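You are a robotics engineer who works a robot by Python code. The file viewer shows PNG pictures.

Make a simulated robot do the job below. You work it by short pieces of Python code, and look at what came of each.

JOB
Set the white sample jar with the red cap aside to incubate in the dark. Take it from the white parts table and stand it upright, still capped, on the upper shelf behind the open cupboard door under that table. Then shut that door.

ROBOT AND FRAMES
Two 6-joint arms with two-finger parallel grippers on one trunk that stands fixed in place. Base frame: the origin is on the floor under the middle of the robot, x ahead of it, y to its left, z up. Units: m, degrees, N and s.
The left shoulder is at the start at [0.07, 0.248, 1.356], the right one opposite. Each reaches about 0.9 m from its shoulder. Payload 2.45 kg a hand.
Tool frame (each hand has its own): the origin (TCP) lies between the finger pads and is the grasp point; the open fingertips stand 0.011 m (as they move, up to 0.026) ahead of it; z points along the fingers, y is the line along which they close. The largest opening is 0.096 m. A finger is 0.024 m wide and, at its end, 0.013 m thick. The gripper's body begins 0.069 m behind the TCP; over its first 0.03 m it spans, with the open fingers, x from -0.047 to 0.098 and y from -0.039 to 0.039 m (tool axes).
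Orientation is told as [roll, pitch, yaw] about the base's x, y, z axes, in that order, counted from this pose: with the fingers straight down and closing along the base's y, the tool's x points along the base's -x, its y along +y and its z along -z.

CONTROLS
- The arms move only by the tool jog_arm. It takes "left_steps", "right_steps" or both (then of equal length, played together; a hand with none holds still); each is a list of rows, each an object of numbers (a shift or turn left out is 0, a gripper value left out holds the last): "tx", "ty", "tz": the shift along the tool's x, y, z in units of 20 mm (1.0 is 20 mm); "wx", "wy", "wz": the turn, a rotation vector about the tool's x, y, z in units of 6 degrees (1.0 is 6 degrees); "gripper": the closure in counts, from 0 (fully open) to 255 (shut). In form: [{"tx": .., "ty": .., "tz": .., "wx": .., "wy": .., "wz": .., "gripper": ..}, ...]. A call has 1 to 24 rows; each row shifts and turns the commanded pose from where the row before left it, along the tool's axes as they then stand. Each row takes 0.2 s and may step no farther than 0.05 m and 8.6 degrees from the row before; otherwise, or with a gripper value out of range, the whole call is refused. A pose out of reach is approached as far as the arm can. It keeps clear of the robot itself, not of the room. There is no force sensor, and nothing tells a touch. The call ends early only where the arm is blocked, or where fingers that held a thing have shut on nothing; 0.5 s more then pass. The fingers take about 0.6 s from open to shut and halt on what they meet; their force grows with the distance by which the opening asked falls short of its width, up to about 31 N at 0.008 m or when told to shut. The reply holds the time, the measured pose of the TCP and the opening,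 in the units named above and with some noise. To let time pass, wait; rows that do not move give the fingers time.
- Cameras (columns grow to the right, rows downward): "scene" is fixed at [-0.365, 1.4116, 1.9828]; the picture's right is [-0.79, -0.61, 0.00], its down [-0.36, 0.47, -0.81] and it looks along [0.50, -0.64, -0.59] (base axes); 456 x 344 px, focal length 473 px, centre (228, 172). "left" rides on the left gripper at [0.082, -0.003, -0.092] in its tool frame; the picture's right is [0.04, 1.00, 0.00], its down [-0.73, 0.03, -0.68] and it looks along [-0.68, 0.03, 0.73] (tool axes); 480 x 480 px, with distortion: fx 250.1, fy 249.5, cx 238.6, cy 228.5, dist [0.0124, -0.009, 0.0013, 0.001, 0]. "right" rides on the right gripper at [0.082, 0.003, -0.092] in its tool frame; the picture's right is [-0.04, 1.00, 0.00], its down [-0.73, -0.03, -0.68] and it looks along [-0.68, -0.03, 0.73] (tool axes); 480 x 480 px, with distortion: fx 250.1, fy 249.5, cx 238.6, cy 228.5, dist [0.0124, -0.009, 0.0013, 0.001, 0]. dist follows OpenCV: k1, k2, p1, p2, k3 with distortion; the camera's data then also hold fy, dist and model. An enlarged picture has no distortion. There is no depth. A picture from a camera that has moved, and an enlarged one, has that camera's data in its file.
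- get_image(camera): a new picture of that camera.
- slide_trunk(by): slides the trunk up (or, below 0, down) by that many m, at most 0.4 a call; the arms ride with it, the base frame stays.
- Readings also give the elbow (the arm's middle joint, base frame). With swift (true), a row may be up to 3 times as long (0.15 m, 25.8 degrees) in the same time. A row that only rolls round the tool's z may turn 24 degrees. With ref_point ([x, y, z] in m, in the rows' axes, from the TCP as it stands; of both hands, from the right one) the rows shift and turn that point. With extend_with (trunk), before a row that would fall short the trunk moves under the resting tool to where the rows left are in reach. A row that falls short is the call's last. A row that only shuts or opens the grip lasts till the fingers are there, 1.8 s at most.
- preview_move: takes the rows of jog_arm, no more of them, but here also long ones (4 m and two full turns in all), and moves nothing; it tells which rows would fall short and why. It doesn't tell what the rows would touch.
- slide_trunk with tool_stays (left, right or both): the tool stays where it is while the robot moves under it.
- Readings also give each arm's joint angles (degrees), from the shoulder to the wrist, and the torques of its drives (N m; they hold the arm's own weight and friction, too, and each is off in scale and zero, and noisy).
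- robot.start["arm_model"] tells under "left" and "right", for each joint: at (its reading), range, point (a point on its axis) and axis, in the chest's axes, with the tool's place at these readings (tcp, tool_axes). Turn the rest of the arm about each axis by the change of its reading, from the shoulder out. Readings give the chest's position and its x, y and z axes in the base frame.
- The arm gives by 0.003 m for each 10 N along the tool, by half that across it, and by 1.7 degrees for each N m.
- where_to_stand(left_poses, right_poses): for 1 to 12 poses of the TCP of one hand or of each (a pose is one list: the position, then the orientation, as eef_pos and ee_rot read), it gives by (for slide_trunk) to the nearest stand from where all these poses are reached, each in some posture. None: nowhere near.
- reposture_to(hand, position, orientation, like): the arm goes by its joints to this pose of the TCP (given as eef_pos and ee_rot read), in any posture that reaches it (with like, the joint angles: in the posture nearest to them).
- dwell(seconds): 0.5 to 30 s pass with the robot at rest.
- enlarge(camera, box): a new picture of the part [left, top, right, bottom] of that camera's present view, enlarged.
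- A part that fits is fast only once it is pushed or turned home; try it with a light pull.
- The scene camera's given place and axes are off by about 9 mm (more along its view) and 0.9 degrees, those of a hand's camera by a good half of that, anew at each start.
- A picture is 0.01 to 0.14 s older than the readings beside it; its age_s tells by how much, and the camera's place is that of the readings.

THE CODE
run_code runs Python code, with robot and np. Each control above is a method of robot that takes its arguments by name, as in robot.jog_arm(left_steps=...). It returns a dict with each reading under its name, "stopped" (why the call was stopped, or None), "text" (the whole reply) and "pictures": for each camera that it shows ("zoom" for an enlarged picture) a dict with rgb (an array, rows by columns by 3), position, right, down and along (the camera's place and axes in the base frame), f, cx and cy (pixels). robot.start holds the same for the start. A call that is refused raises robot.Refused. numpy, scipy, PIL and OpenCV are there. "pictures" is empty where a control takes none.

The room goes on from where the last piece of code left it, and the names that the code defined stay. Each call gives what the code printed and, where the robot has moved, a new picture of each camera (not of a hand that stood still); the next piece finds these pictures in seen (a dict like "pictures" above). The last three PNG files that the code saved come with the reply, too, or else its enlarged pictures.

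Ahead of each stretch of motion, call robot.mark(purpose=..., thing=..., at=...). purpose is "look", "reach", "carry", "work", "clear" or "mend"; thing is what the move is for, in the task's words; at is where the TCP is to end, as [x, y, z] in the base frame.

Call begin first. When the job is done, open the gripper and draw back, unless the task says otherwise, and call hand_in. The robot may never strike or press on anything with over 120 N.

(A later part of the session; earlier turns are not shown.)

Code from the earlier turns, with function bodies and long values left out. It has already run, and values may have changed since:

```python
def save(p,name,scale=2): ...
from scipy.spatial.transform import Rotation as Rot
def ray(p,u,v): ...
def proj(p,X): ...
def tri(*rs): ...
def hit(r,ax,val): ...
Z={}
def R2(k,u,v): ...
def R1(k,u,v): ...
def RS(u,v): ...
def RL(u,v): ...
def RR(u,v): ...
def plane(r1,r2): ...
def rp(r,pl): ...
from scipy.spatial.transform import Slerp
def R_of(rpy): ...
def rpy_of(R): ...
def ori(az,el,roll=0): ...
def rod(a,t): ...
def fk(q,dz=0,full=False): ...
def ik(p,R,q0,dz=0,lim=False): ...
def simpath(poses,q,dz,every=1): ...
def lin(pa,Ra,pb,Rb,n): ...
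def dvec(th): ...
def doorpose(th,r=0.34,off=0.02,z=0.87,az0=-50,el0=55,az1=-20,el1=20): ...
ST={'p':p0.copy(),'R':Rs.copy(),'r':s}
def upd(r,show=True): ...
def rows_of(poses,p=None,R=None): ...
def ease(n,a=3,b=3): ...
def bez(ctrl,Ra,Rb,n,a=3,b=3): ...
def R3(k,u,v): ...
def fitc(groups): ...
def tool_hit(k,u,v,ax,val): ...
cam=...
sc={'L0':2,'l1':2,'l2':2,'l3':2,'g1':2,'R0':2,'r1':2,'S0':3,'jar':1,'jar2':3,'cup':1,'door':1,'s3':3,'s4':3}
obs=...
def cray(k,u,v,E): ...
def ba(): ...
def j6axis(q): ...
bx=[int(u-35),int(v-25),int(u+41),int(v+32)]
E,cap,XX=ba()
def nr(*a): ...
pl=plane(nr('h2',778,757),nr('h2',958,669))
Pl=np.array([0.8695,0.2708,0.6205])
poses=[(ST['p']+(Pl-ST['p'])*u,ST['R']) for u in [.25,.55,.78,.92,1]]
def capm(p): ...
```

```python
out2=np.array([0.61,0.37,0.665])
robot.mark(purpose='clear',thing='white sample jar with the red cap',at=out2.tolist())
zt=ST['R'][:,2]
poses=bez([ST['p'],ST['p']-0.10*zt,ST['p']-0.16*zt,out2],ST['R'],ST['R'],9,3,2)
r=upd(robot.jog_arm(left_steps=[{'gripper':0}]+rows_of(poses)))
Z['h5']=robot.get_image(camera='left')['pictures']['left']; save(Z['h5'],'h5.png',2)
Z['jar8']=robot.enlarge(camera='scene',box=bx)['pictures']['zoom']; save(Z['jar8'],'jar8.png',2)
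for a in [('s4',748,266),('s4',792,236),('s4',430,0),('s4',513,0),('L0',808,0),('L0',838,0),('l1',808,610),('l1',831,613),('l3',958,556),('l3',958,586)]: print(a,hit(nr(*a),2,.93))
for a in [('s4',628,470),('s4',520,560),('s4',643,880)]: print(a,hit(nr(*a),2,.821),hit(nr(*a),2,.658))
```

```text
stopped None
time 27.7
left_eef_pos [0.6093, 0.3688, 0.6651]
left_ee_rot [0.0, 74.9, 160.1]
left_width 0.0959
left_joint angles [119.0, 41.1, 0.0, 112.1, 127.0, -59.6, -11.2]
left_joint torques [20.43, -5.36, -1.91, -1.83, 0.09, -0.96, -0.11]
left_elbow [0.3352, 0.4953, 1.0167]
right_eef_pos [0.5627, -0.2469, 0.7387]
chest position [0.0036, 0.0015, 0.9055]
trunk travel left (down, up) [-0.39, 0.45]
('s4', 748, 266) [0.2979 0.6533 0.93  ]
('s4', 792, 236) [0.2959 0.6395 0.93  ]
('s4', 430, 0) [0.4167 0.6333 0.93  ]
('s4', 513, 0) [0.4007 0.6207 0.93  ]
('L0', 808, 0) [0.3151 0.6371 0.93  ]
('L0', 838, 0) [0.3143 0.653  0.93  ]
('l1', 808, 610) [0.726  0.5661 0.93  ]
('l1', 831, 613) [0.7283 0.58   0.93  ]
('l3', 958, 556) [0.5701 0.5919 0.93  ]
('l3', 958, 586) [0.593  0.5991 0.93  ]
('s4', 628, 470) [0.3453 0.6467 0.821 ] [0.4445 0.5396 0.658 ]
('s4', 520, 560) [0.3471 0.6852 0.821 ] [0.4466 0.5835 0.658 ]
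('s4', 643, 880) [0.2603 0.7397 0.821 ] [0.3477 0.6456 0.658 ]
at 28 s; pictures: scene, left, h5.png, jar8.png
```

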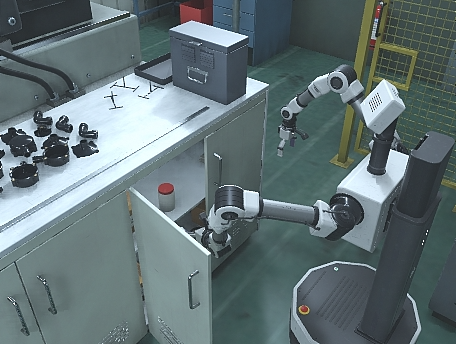

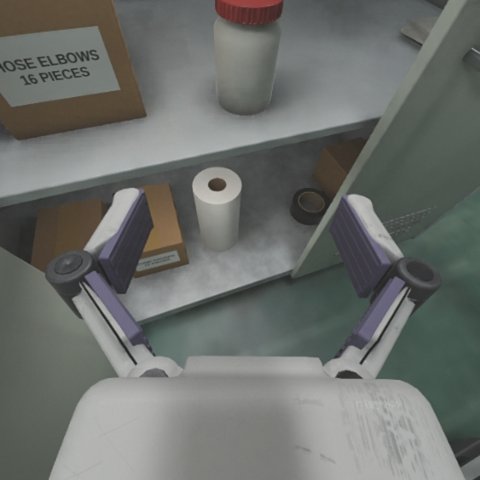

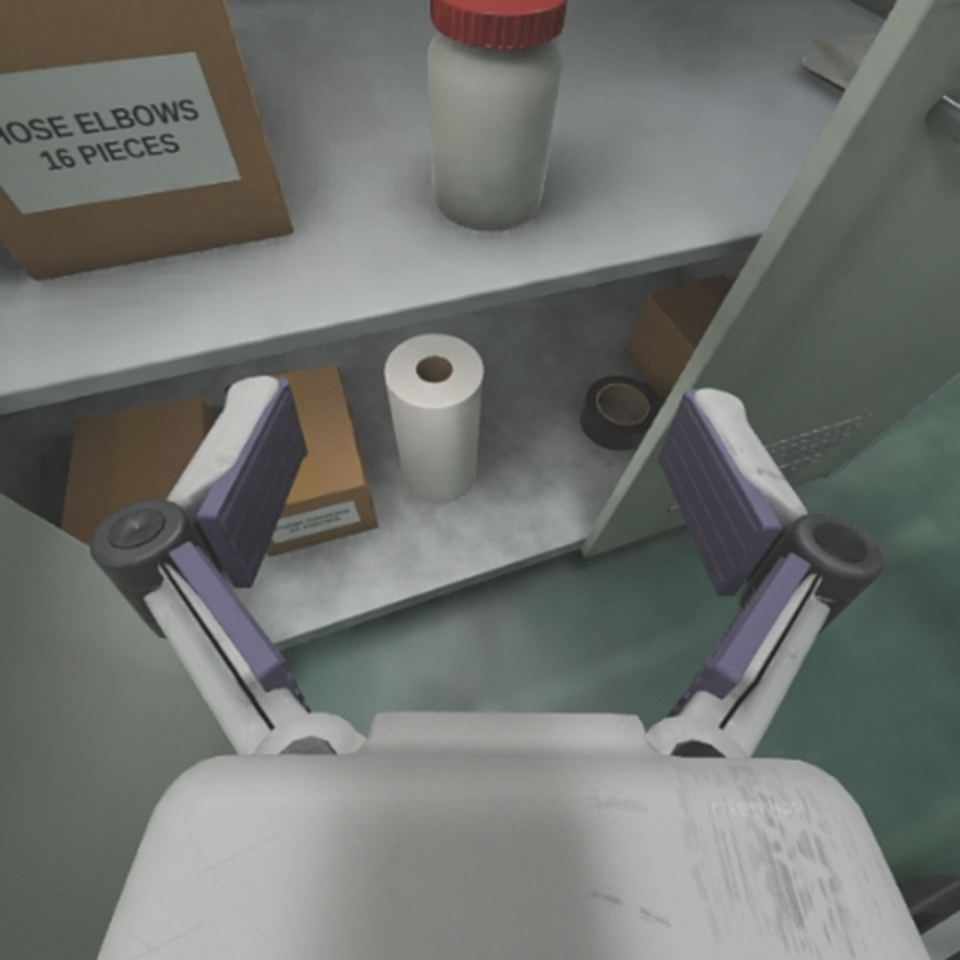

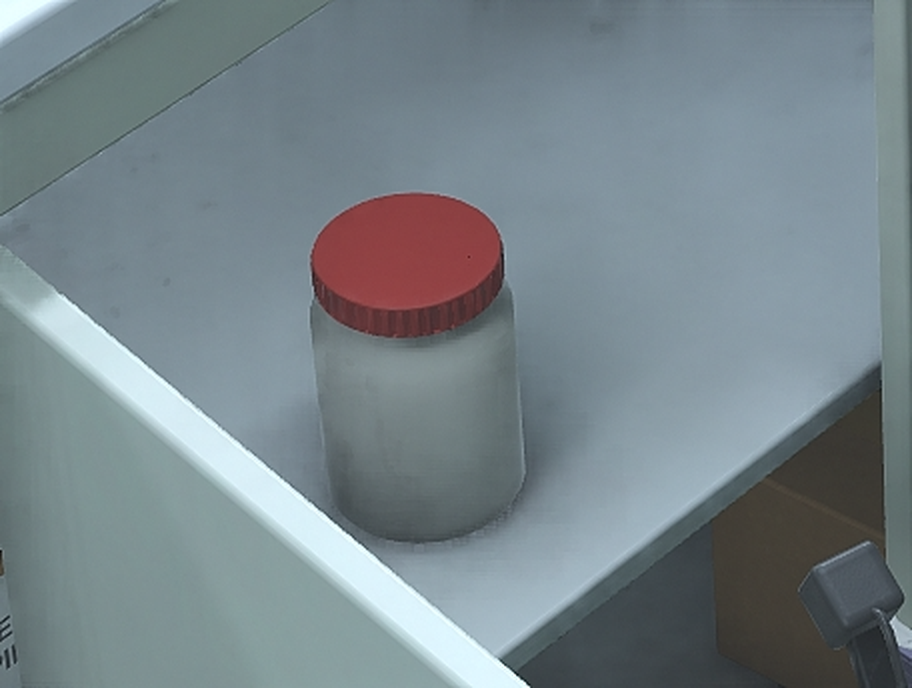

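```python
H=np.array([0.729,0.580,0])
tip=np.array([[x,y,.026] for x in(-.011,.011) for y in(-.011,.011)])
body=np.array([[x,y,z] for x in(-.047,.03) for y in(-.039,.039) for z in(-.069,-.12)]+[[x,y,z] for x in(.07,.105) for y in(-.02,.02) for z in(-.069,-.11)]+[[x,y,-.025] for x in(-.017,.017) for y in(-.024,.024)])
def dpose(th,gap=0,r=.30,z=.885):
    u=np.clip(th/100,0,1);R=ori(-20-38*u,22+36*u);d,n=dvec(th)
    off=(-(tip@R.T)@n).max()
    return H+r*d+(off+gap)*n+[0,0,z],R
for th in [100,75,50,25,0]:
    p_,R_=dpose(th);d,n=dvec(th);B=body@R_.T+p_
    print(th,p_,'body gap',((B-H)@n).min().round(3),'below top',((B-H)@n)[B[:,2]<.945].min().round(3))
A,RA=dpose(100,.025)
st=ST['p']+[0,0,.4]
def approach(st,R):
    n=16;ps=bez([st,[0.53,0.55,1.07],[0.45,0.745,1.07],A+[0.004,.015,.08],A],R,RA,n,2,3)
    sl=Slerp([0,1],Rot.from_matrix([R,RA]));w=np.r_[ease(12,2,3),np.ones(4)]
    return [(p,sl(u).as_matrix(),min(255,43*(i+1))) for i,((p,_),u) in enumerate(zip(ps,w))]
ap=approach(st,ST['R'])
q=simpath([a[:2] for a in ap],np.array(r['left_joint angles']),-.05)
q=simpath([dpose(t) for t in range(100,-1,-10)],q,-.05)
```

```text
100 [0.4378 0.6563 0.885 ] body gap -0.028 below top 0.008
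75 [0.4321 0.529  0.885 ] body gap -0.012 below top 0.02
50 [0.4808 0.4091 0.885 ] body gap 0.01 below top 0.032
25 [0.5762 0.3202 0.885 ] body gap 0.032 below top 0.039
0 [0.6987 0.28   0.885 ] body gap 0.038 below top 0.038
0 [0.6045 0.3798 1.0654] [120.  44.   0. 111. 124. -55. -11.] 0.0 elb [0.32 0.51 1.42] wr [0.42 0.45 1.12] 
1 [0.5949 0.4019 1.0659] [124.  50.   0. 110. 116. -46. -10.] 0.0 elb [0.29 0.54 1.41] wr [0.42 0.48 1.13] 
2 [0.5805 0.435  1.0664] [130.  59.   0. 107.  99. -32.  -2.] 0.0 elb [0.24 0.57 1.41] wr [0.41 0.52 1.15] 
3 [0.5661 0.4681 1.0663] [136.  67.   0. 103.  69. -22.  20.] 0.0 elb [0.2  0.59 1.39] wr [0.41 0.56 1.16] 
4 [0.5516 0.5012 1.0654] [142.  73.   0.  98.  25. -20.  58.] 0.0 elb [0.16 0.61 1.38] wr [0.41 0.6  1.18] 
5 [0.537  0.5342 1.0634] [145.  76.   0.  92.  -3. -28.  80.] 0.0 elb [0.15 0.61 1.36] wr [0.41 0.63 1.19] 
6 [0.5223 0.567  1.0598] [146.  77.   0.  86. -12. -37.  84.] 0.0 elb [0.14 0.61 1.36] wr [0.41 0.67 1.2 ] 
7 [0.5073 0.5993 1.054 ] [143.  75.   0.  79. -12. -45.  81.] 0.0 elb [0.15 0.61 1.37] wr [0.41 0.7  1.2 ] 
8 [0.492  0.6307 1.0447] [137.  72.   0.  71.  -9. -53.  76.] 0.0 elb [0.17 0.61 1.37] wr [0.41 0.73 1.21] 
9 [0.4767 0.6597 1.0297] [129.  69.   0.  64.  -5. -58.  69.] 0.0 elb [0.19 0.6  1.37] wr [0.41 0.76 1.2 ] 
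10 [0.4623 0.6825 1.006 ] [120.  67.   0.  57.   2. -62.  61.] 0.0 elb [0.21 0.6  1.35] wr [0.4  0.78 1.18] 
11 [0.4516 0.6929 0.9735] [109.  65.   0.  52.  11. -64.  54.] 0.0 elb [0.23 0.59 1.33] wr [0.39 0.79 1.15] 
12 [0.4458 0.6915 0.938 ] [100.  62.   0.  49.  21. -64.  49.] 0.0 elb [0.25 0.58 1.31] wr [0.39 0.78 1.11] 
13 [0.4436 0.6865 0.9115] [ 93.  60.   0.  47.  28. -64.  45.] 0.0 elb [0.26 0.58 1.29] wr [0.39 0.78 1.09] 
14 [0.4426 0.6826 0.8938] [ 89.  59.   0.  46.  33. -64.  43.] 0.0 elb [0.26 0.57 1.27] wr [0.38 0.78 1.07] 
15 [0.4422 0.6809 0.885 ] [ 87.  58.   0.  45.  35. -64.  42.] 0.0 elb [0.27 0.57 1.26] wr [0.38 0.77 1.06] 
0 [0.4378 0.6563 0.885 ] [ 95.  60.   0.  56.  29. -56.  42.] 0.0 elb [0.26 0.57 1.29] wr [0.38 0.75 1.06] 
1 [0.429 0.606 0.885] [104.  64.   0.  72.  27. -45.  41.] 0.0 elb [0.23 0.59 1.32] wr [0.36 0.7  1.05] 
2 [0.4288 0.5546 0.885 ] [109.  67.   0.  83.  32. -36.  37.] 0.0 elb [0.22 0.59 1.33] wr [0.35 0.66 1.05] 
3 [0.4375 0.5037 0.885 ] [109.  65.   0.  92.  50. -31.  23.] 0.0 elb [0.23 0.59 1.33] wr [0.34 0.61 1.04] 
4 [0.4549 0.4547 0.885 ] [106.  59.   0.  99.  76. -33.   4.] 0.0 elb [0.27 0.57 1.33] wr [0.35 0.56 1.03] 
5 [0.4808 0.4091 0.885 ] [102.  50.   0. 102.  97. -41.  -7.] 0.0 elb [0.32 0.54 1.33] wr [0.36 0.51 1.02] 
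6 [0.5145 0.3684 0.885 ] [ 99.  40.   0. 103. 112. -50.  -9.] 0.0 elb [0.36 0.49 1.32] wr [0.38 0.46 1.01] 
7 [0.5547 0.3342 0.885 ] [ 96.  30.   0. 101. 123. -57.  -7.] 0.0 elb [0.4  0.44 1.31] wr [0.41 0.42 1.  ] 
8 [0.5989 0.3081 0.885 ] [ 94.  22.   0.  96. 132. -61.  -3.] 0.0 elb [0.42 0.39 1.3 ] wr [0.44 0.39 0.99] 
9 [0.6474 0.2898 0.885 ] [ 91.  16.   0.  88. 139. -62.   2.] 0.0 elb [0.43 0.35 1.28] wr [0.48 0.36 0.97] 
10 [0.6987 0.28   0.885 ] [ 88.  12.   0.  78. 145. -60.   6.] 0.0 elb [0.44 0.33 1.26] wr [0.52 0.35 0.96]
at 28 s; pictures: none, as the robot has not moved
```

```python
robot.mark(purpose='reach',thing='open cupboard door',at=A.tolist())
r=upd(robot.slide_trunk(by=0.4),False);print(r['stopped'],ST['p'])
rows=rows_of(approach(ST['p'],ST['R']))
pv=robot.preview_move(left_steps=rows)['text'];print(pv)
if r['stopped'] is None and pv.startswith('every row'):
    r=upd(robot.jog_arm(left_steps=rows))
    Z['d1']=robot.get_image(camera='left')['pictures']['left']; save(Z['d1'],'d1.png',2)
    Z['d1s']=robot.enlarge(camera='scene',box=[110,175,230,275])['pictures']['zoom']; save(Z['d1s'],'d1s.png',2)
```

```text
None [0.6103 0.3709 1.0647]
every row is in reach
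stopped None
time 36.8
left_eef_pos [0.4446, 0.6813, 0.8871]
left_ee_rot [-0.1, 31.9, 121.9]
left_width 0.0003
left_joint angles [89.4, 59.1, 0.0, 46.9, 32.7, -62.9, 42.2]
left_joint torques [15.24, -0.37, -1.85, -6.4, 0.82, -0.26, -0.22]
left_elbow [0.2646, 0.5708, 1.2736]
right_eef_pos [0.563, -0.2475, 1.1393]
chest position [0.0045, 0.0032, 1.305]
trunk travel left (down, up) [-0.79, 0.05]
at 37 s; pictures: scene, right, left, d1.png, d1s.png
```

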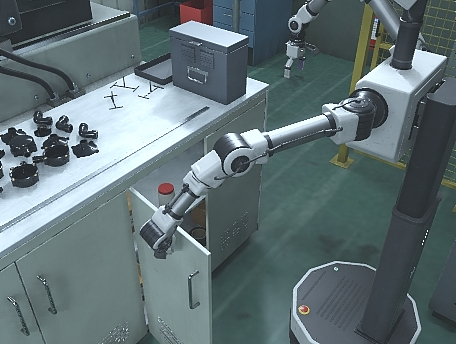

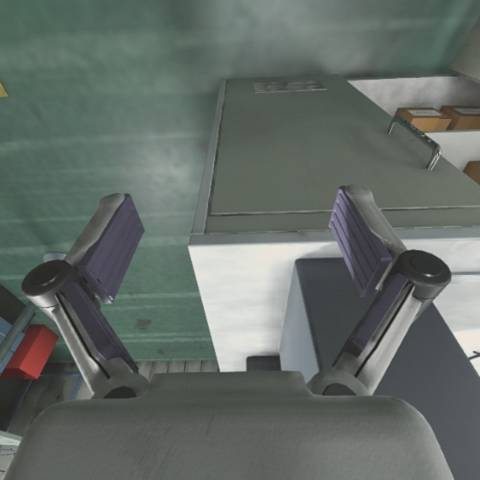

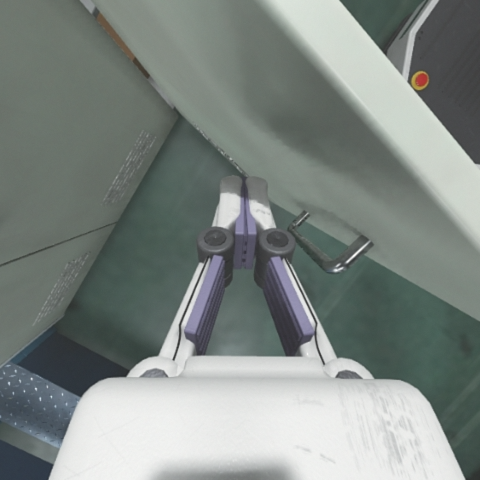

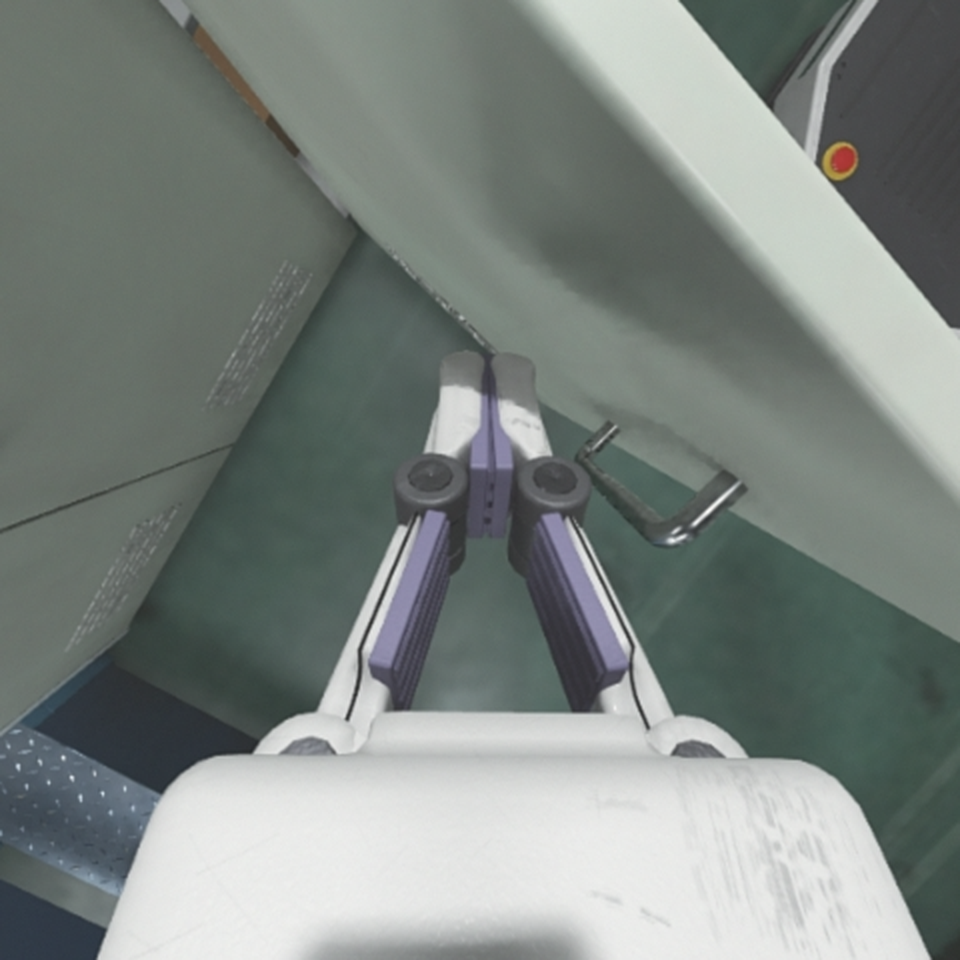

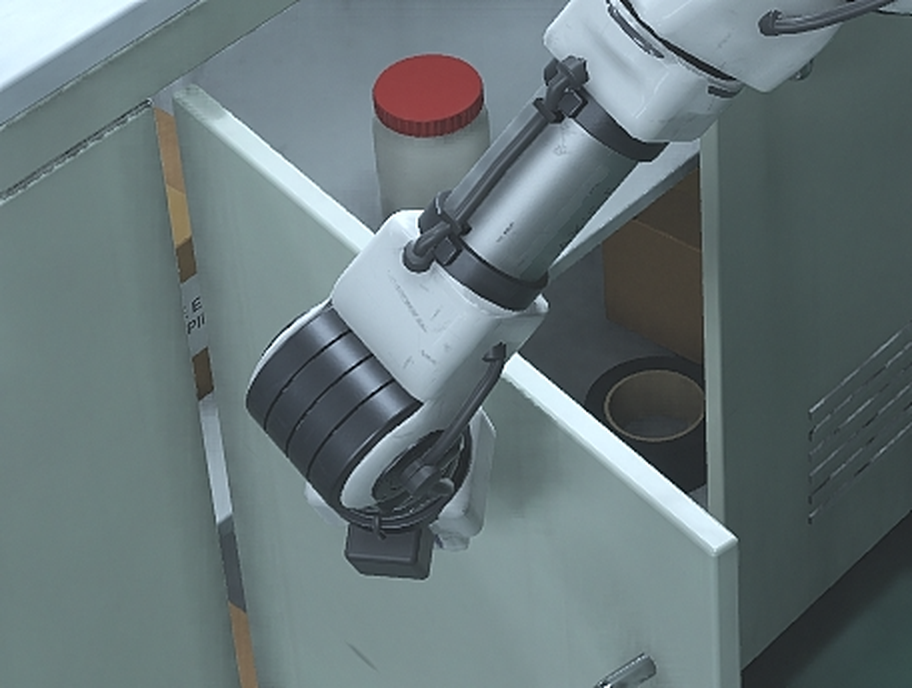

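```python
robot.mark(purpose='work',thing='open cupboard door',at=dpose(0)[0].tolist())
poses=[dpose(100,.014),dpose(100,.002)]+[dpose(100-98.5*u) for u in ease(22,2,5)]
rows=rows_of(poses)
pv=robot.preview_move(left_steps=rows)['text'];print(pv)
if pv.startswith('every row'):
    r=upd(robot.jog_arm(left_steps=rows))
    Z['d2']=robot.get_image(camera='left')['pictures']['left']; save(Z['d2'],'d2.png',2)
    Z['d2s']=robot.enlarge(camera='scene',box=[165,205,265,290])['pictures']['zoom']; save(Z['d2s'],'d2s.png',2)
    Z['d2r']=robot.enlarge(camera='right',box=[300,55,480,235])['pictures']['zoom']; save(Z['d2r'],'d2r.png',2)
```

```text
every row is in reach
stopped None
time 42.0
left_eef_pos [0.6875, 0.2806, 0.8846]
left_ee_rot [0.1, 67.1, 159.2]
left_width 0.0003
left_joint angles [89.8, 12.8, 0.0, 82.3, 144.2, -61.2, 4.7]
left_joint torques [25.83, -0.96, -1.81, -3.43, 0.48, -0.95, -0.14]
left_elbow [0.4338, 0.3344, 1.2741]
right_eef_pos [0.563, -0.2476, 1.1387]
chest position [0.0065, 0.0004, 1.3041]
trunk travel left (down, up) [-0.79, 0.05]
at 42 s; pictures: scene, left, d2.png, d2s.png, d2r.png
```

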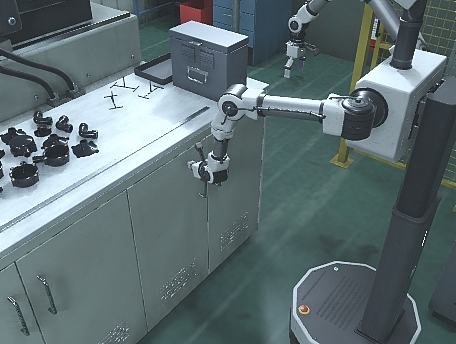

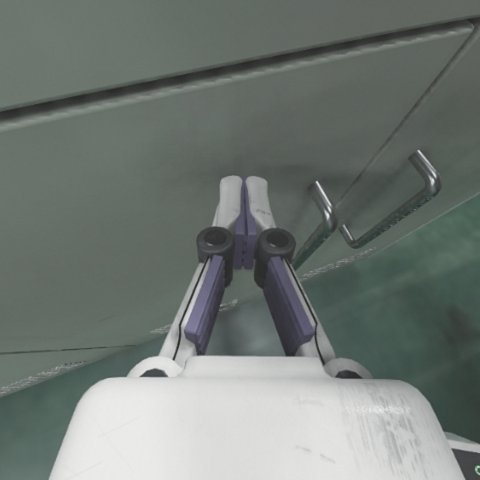

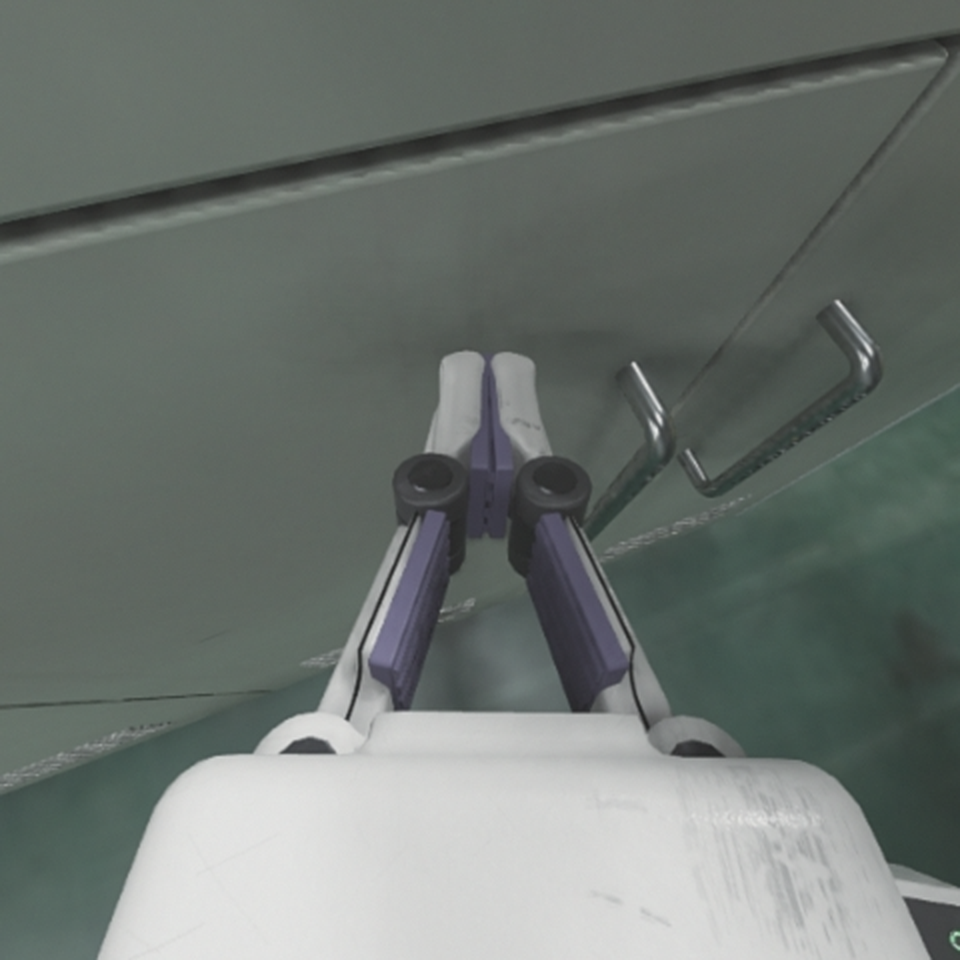

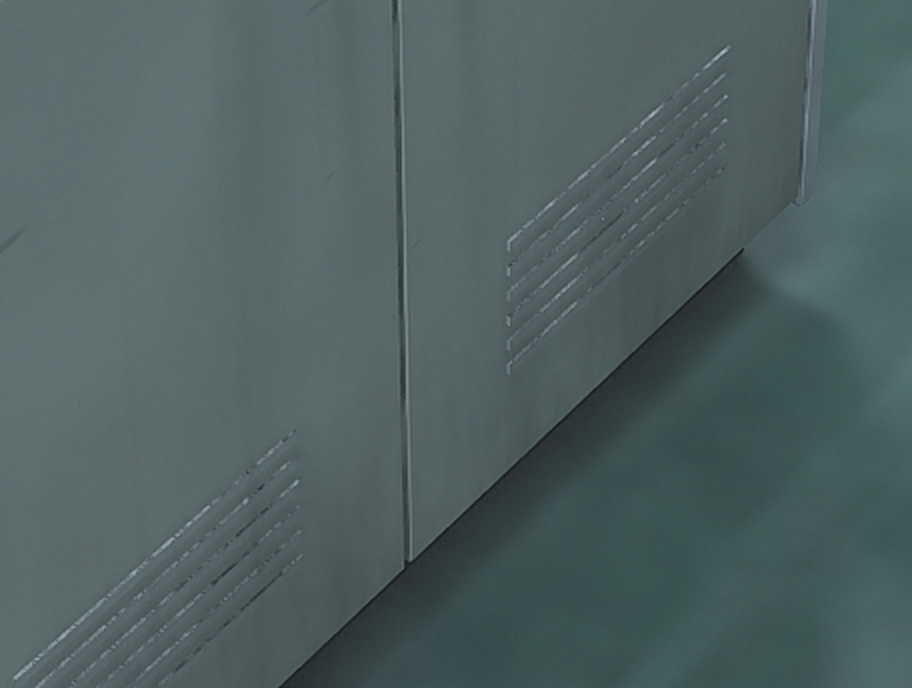

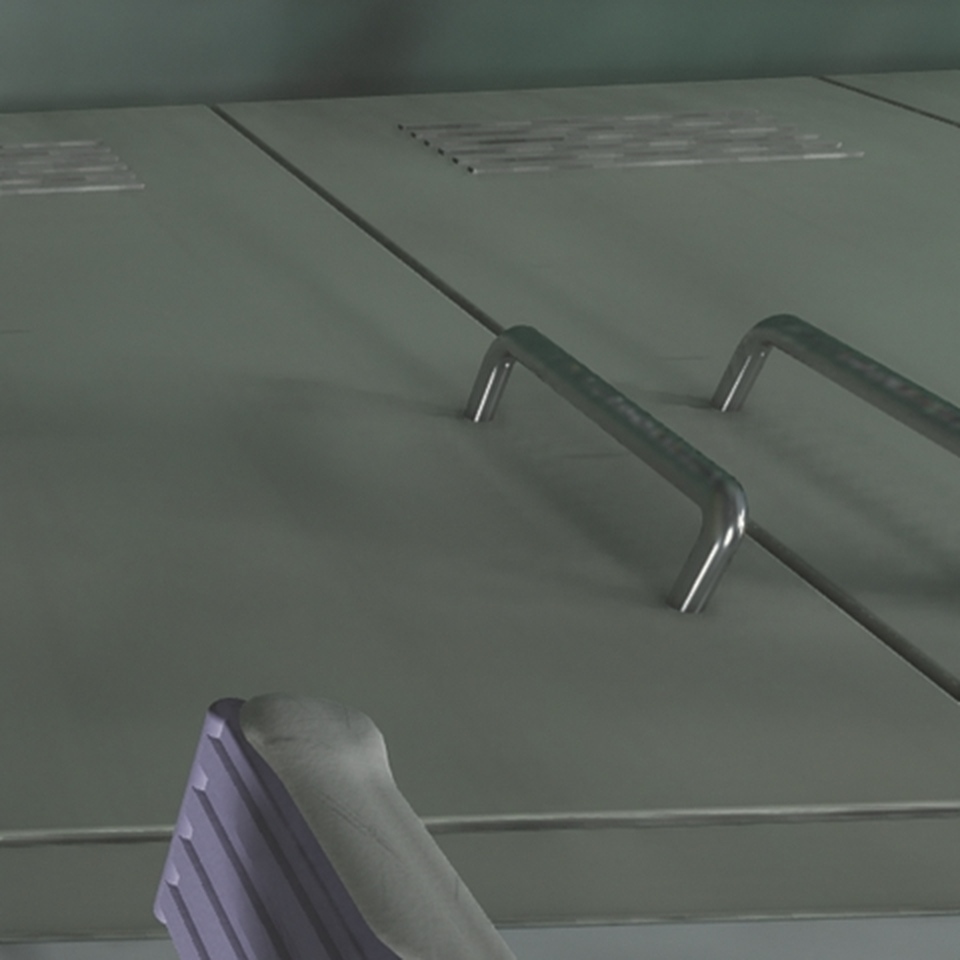

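```python
cam.update(d2='L',d2r='R');sc.update(d2=2,d2r=2)
print(hit(nr('d2',626,372),2,.821),hit(nr('d2',829,310),2,.821))
print(hit(nr('d2r',478,419),2,.6585),hit(nr('d2r',725,409),2,.6585))
print([hit(nr('d2r',*u),2,.089) for u in [(10,112),(200,105),(222,104),(810,76),(950,71)]])
Z['d3']=robot.enlarge(camera='scene',box=[170,115,246,172])['pictures']['zoom']; save(Z['d3'],'d3.png',2)
```

```text
[0.7264 0.1988 0.821 ] [0.7264 0.0954 0.821 ]
[0.7305 0.0926 0.6585] [0.7305 0.1979 0.6585]
[array([ 0.7262, -0.0071,  0.089 ]), array([0.7276, 0.134 , 0.089 ]), array([0.7276, 0.1502, 0.089 ]), array([0.7276, 0.5788, 0.089 ]), array([0.7287, 0.6799, 0.089 ])]
at 42 s; pictures: d3.png
```

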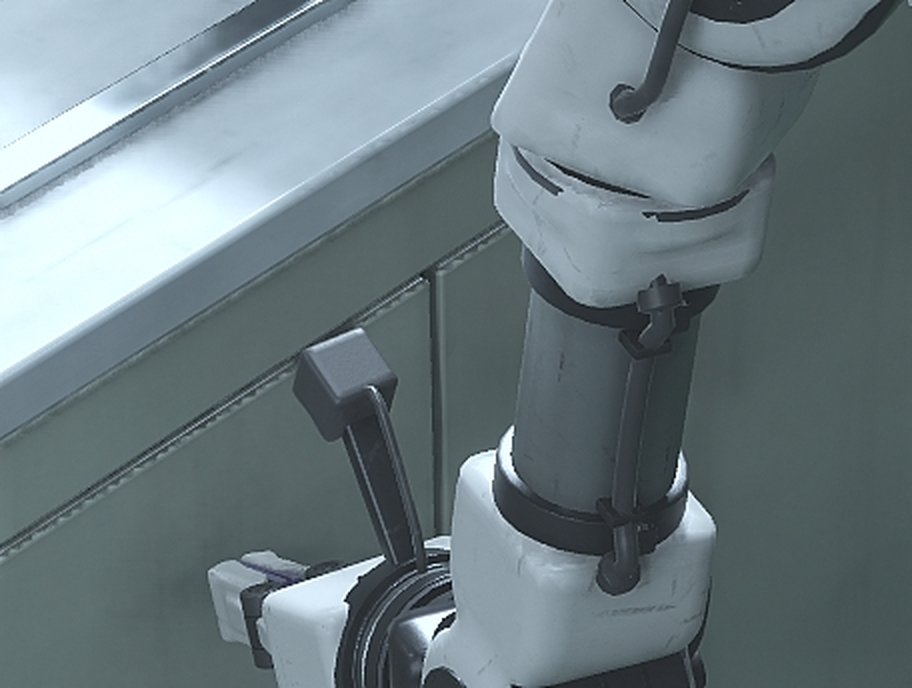

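```python
end=ST['p']-0.15*ST['R'][:,2]
robot.mark(purpose='clear',thing='cupboard door',at=end.tolist())
poses=[(p_,R_,g) for (p_,R_),g in zip(bez([ST['p'],end],ST['R'],ST['R'],6,2,2),[255,200,130,60,0,0])]
r=upd(robot.jog_arm(left_steps=rows_of(poses)))
Z['f']=robot.get_image(camera='scene')['pictures']['scene'];save(Z['f'],'f.png',3)
Z['fr']=robot.enlarge(camera='right',box=[300,55,480,235])['pictures']['zoom']; save(Z['fr'],'fr.png',2)
```

```text
stopped None
time 43.6
left_eef_pos [0.5604, 0.3298, 0.9417]
left_ee_rot [0.4, 67.4, 159.8]
left_width 0.0959
left_joint angles [100.5, 30.6, 0.0, 111.4, 134.5, -72.0, -13.5]
left_joint torques [20.66, -1.43, -2.17, -0.82, 0.01, -0.88, -0.16]
left_elbow [0.3936, 0.4399, 1.3348]
right_eef_pos [0.5631, -0.2471, 1.1388]
chest position [0.0052, 0.0009, 1.3044]
trunk travel left (down, up) [-0.79, 0.05]
at 44 s; pictures: scene, left, f.png, fr.png
```

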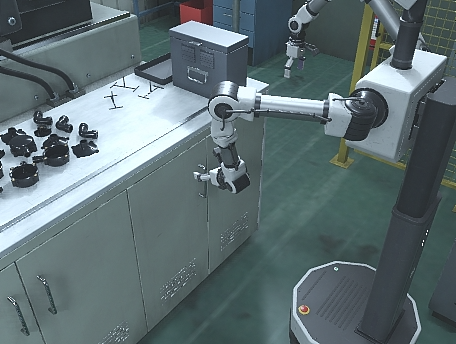

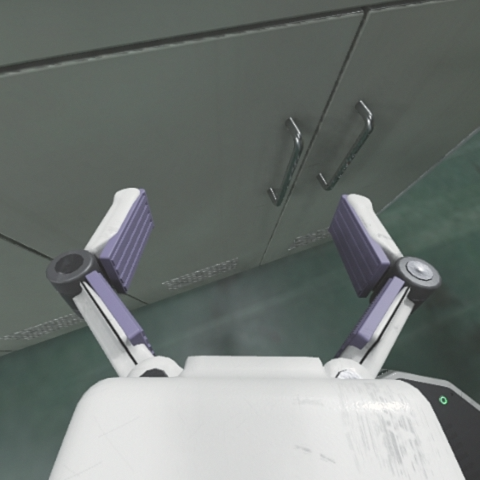

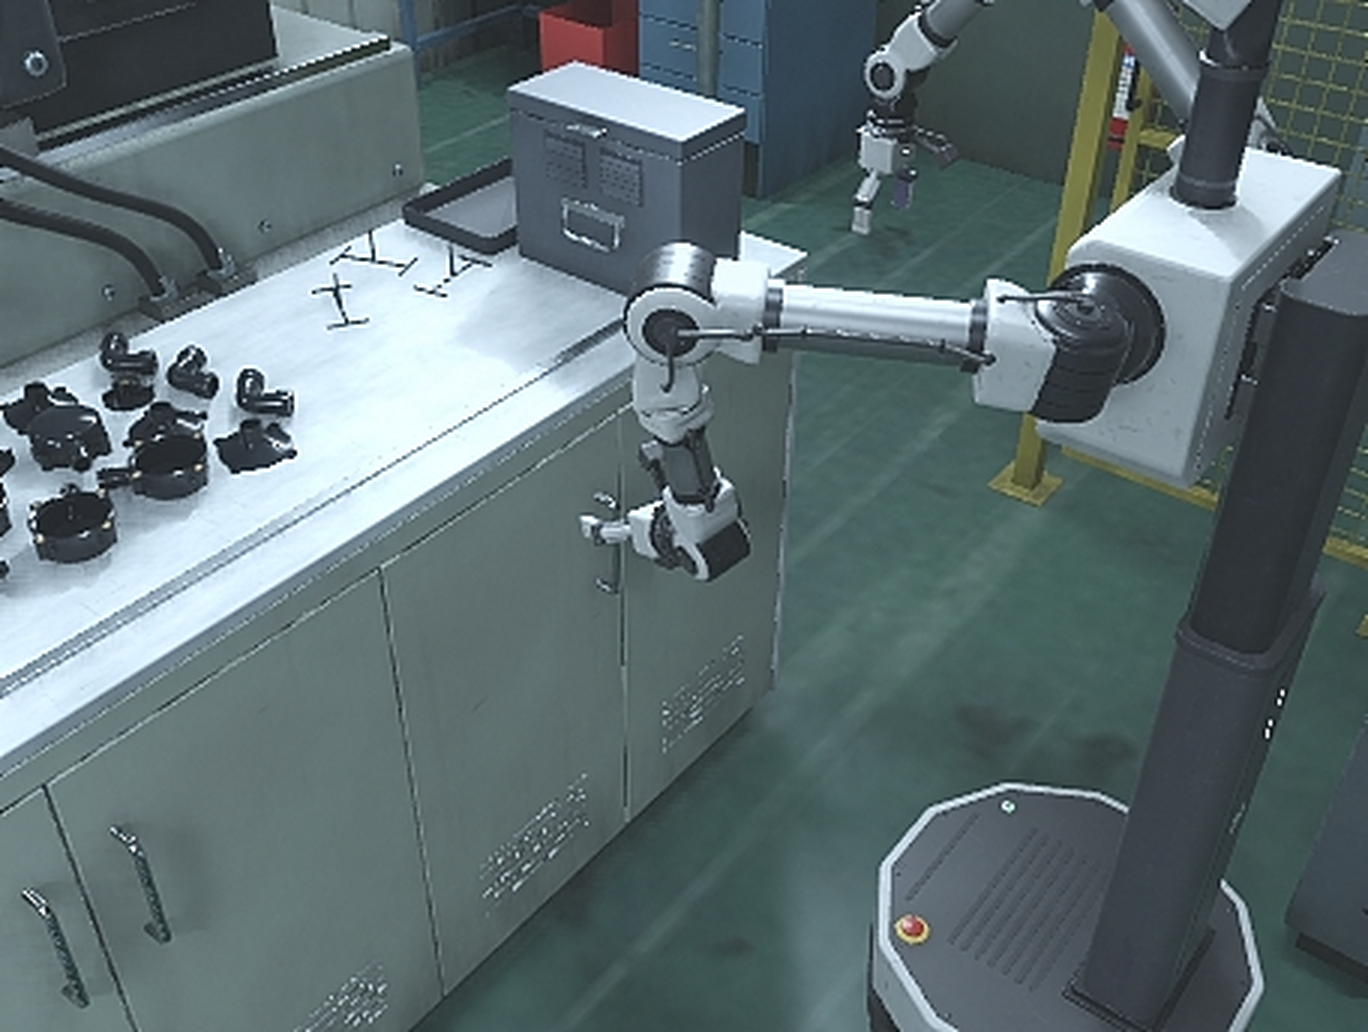

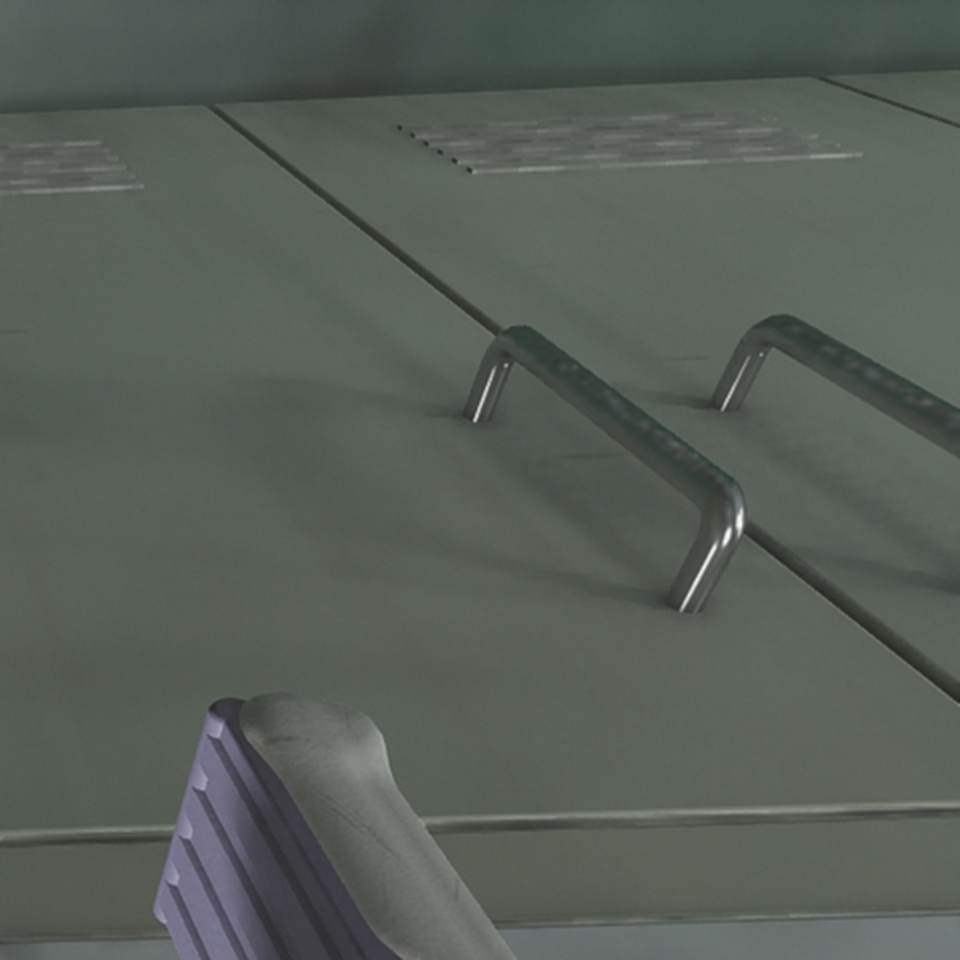

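Request:
hand_in()

```text
Handed in.
```

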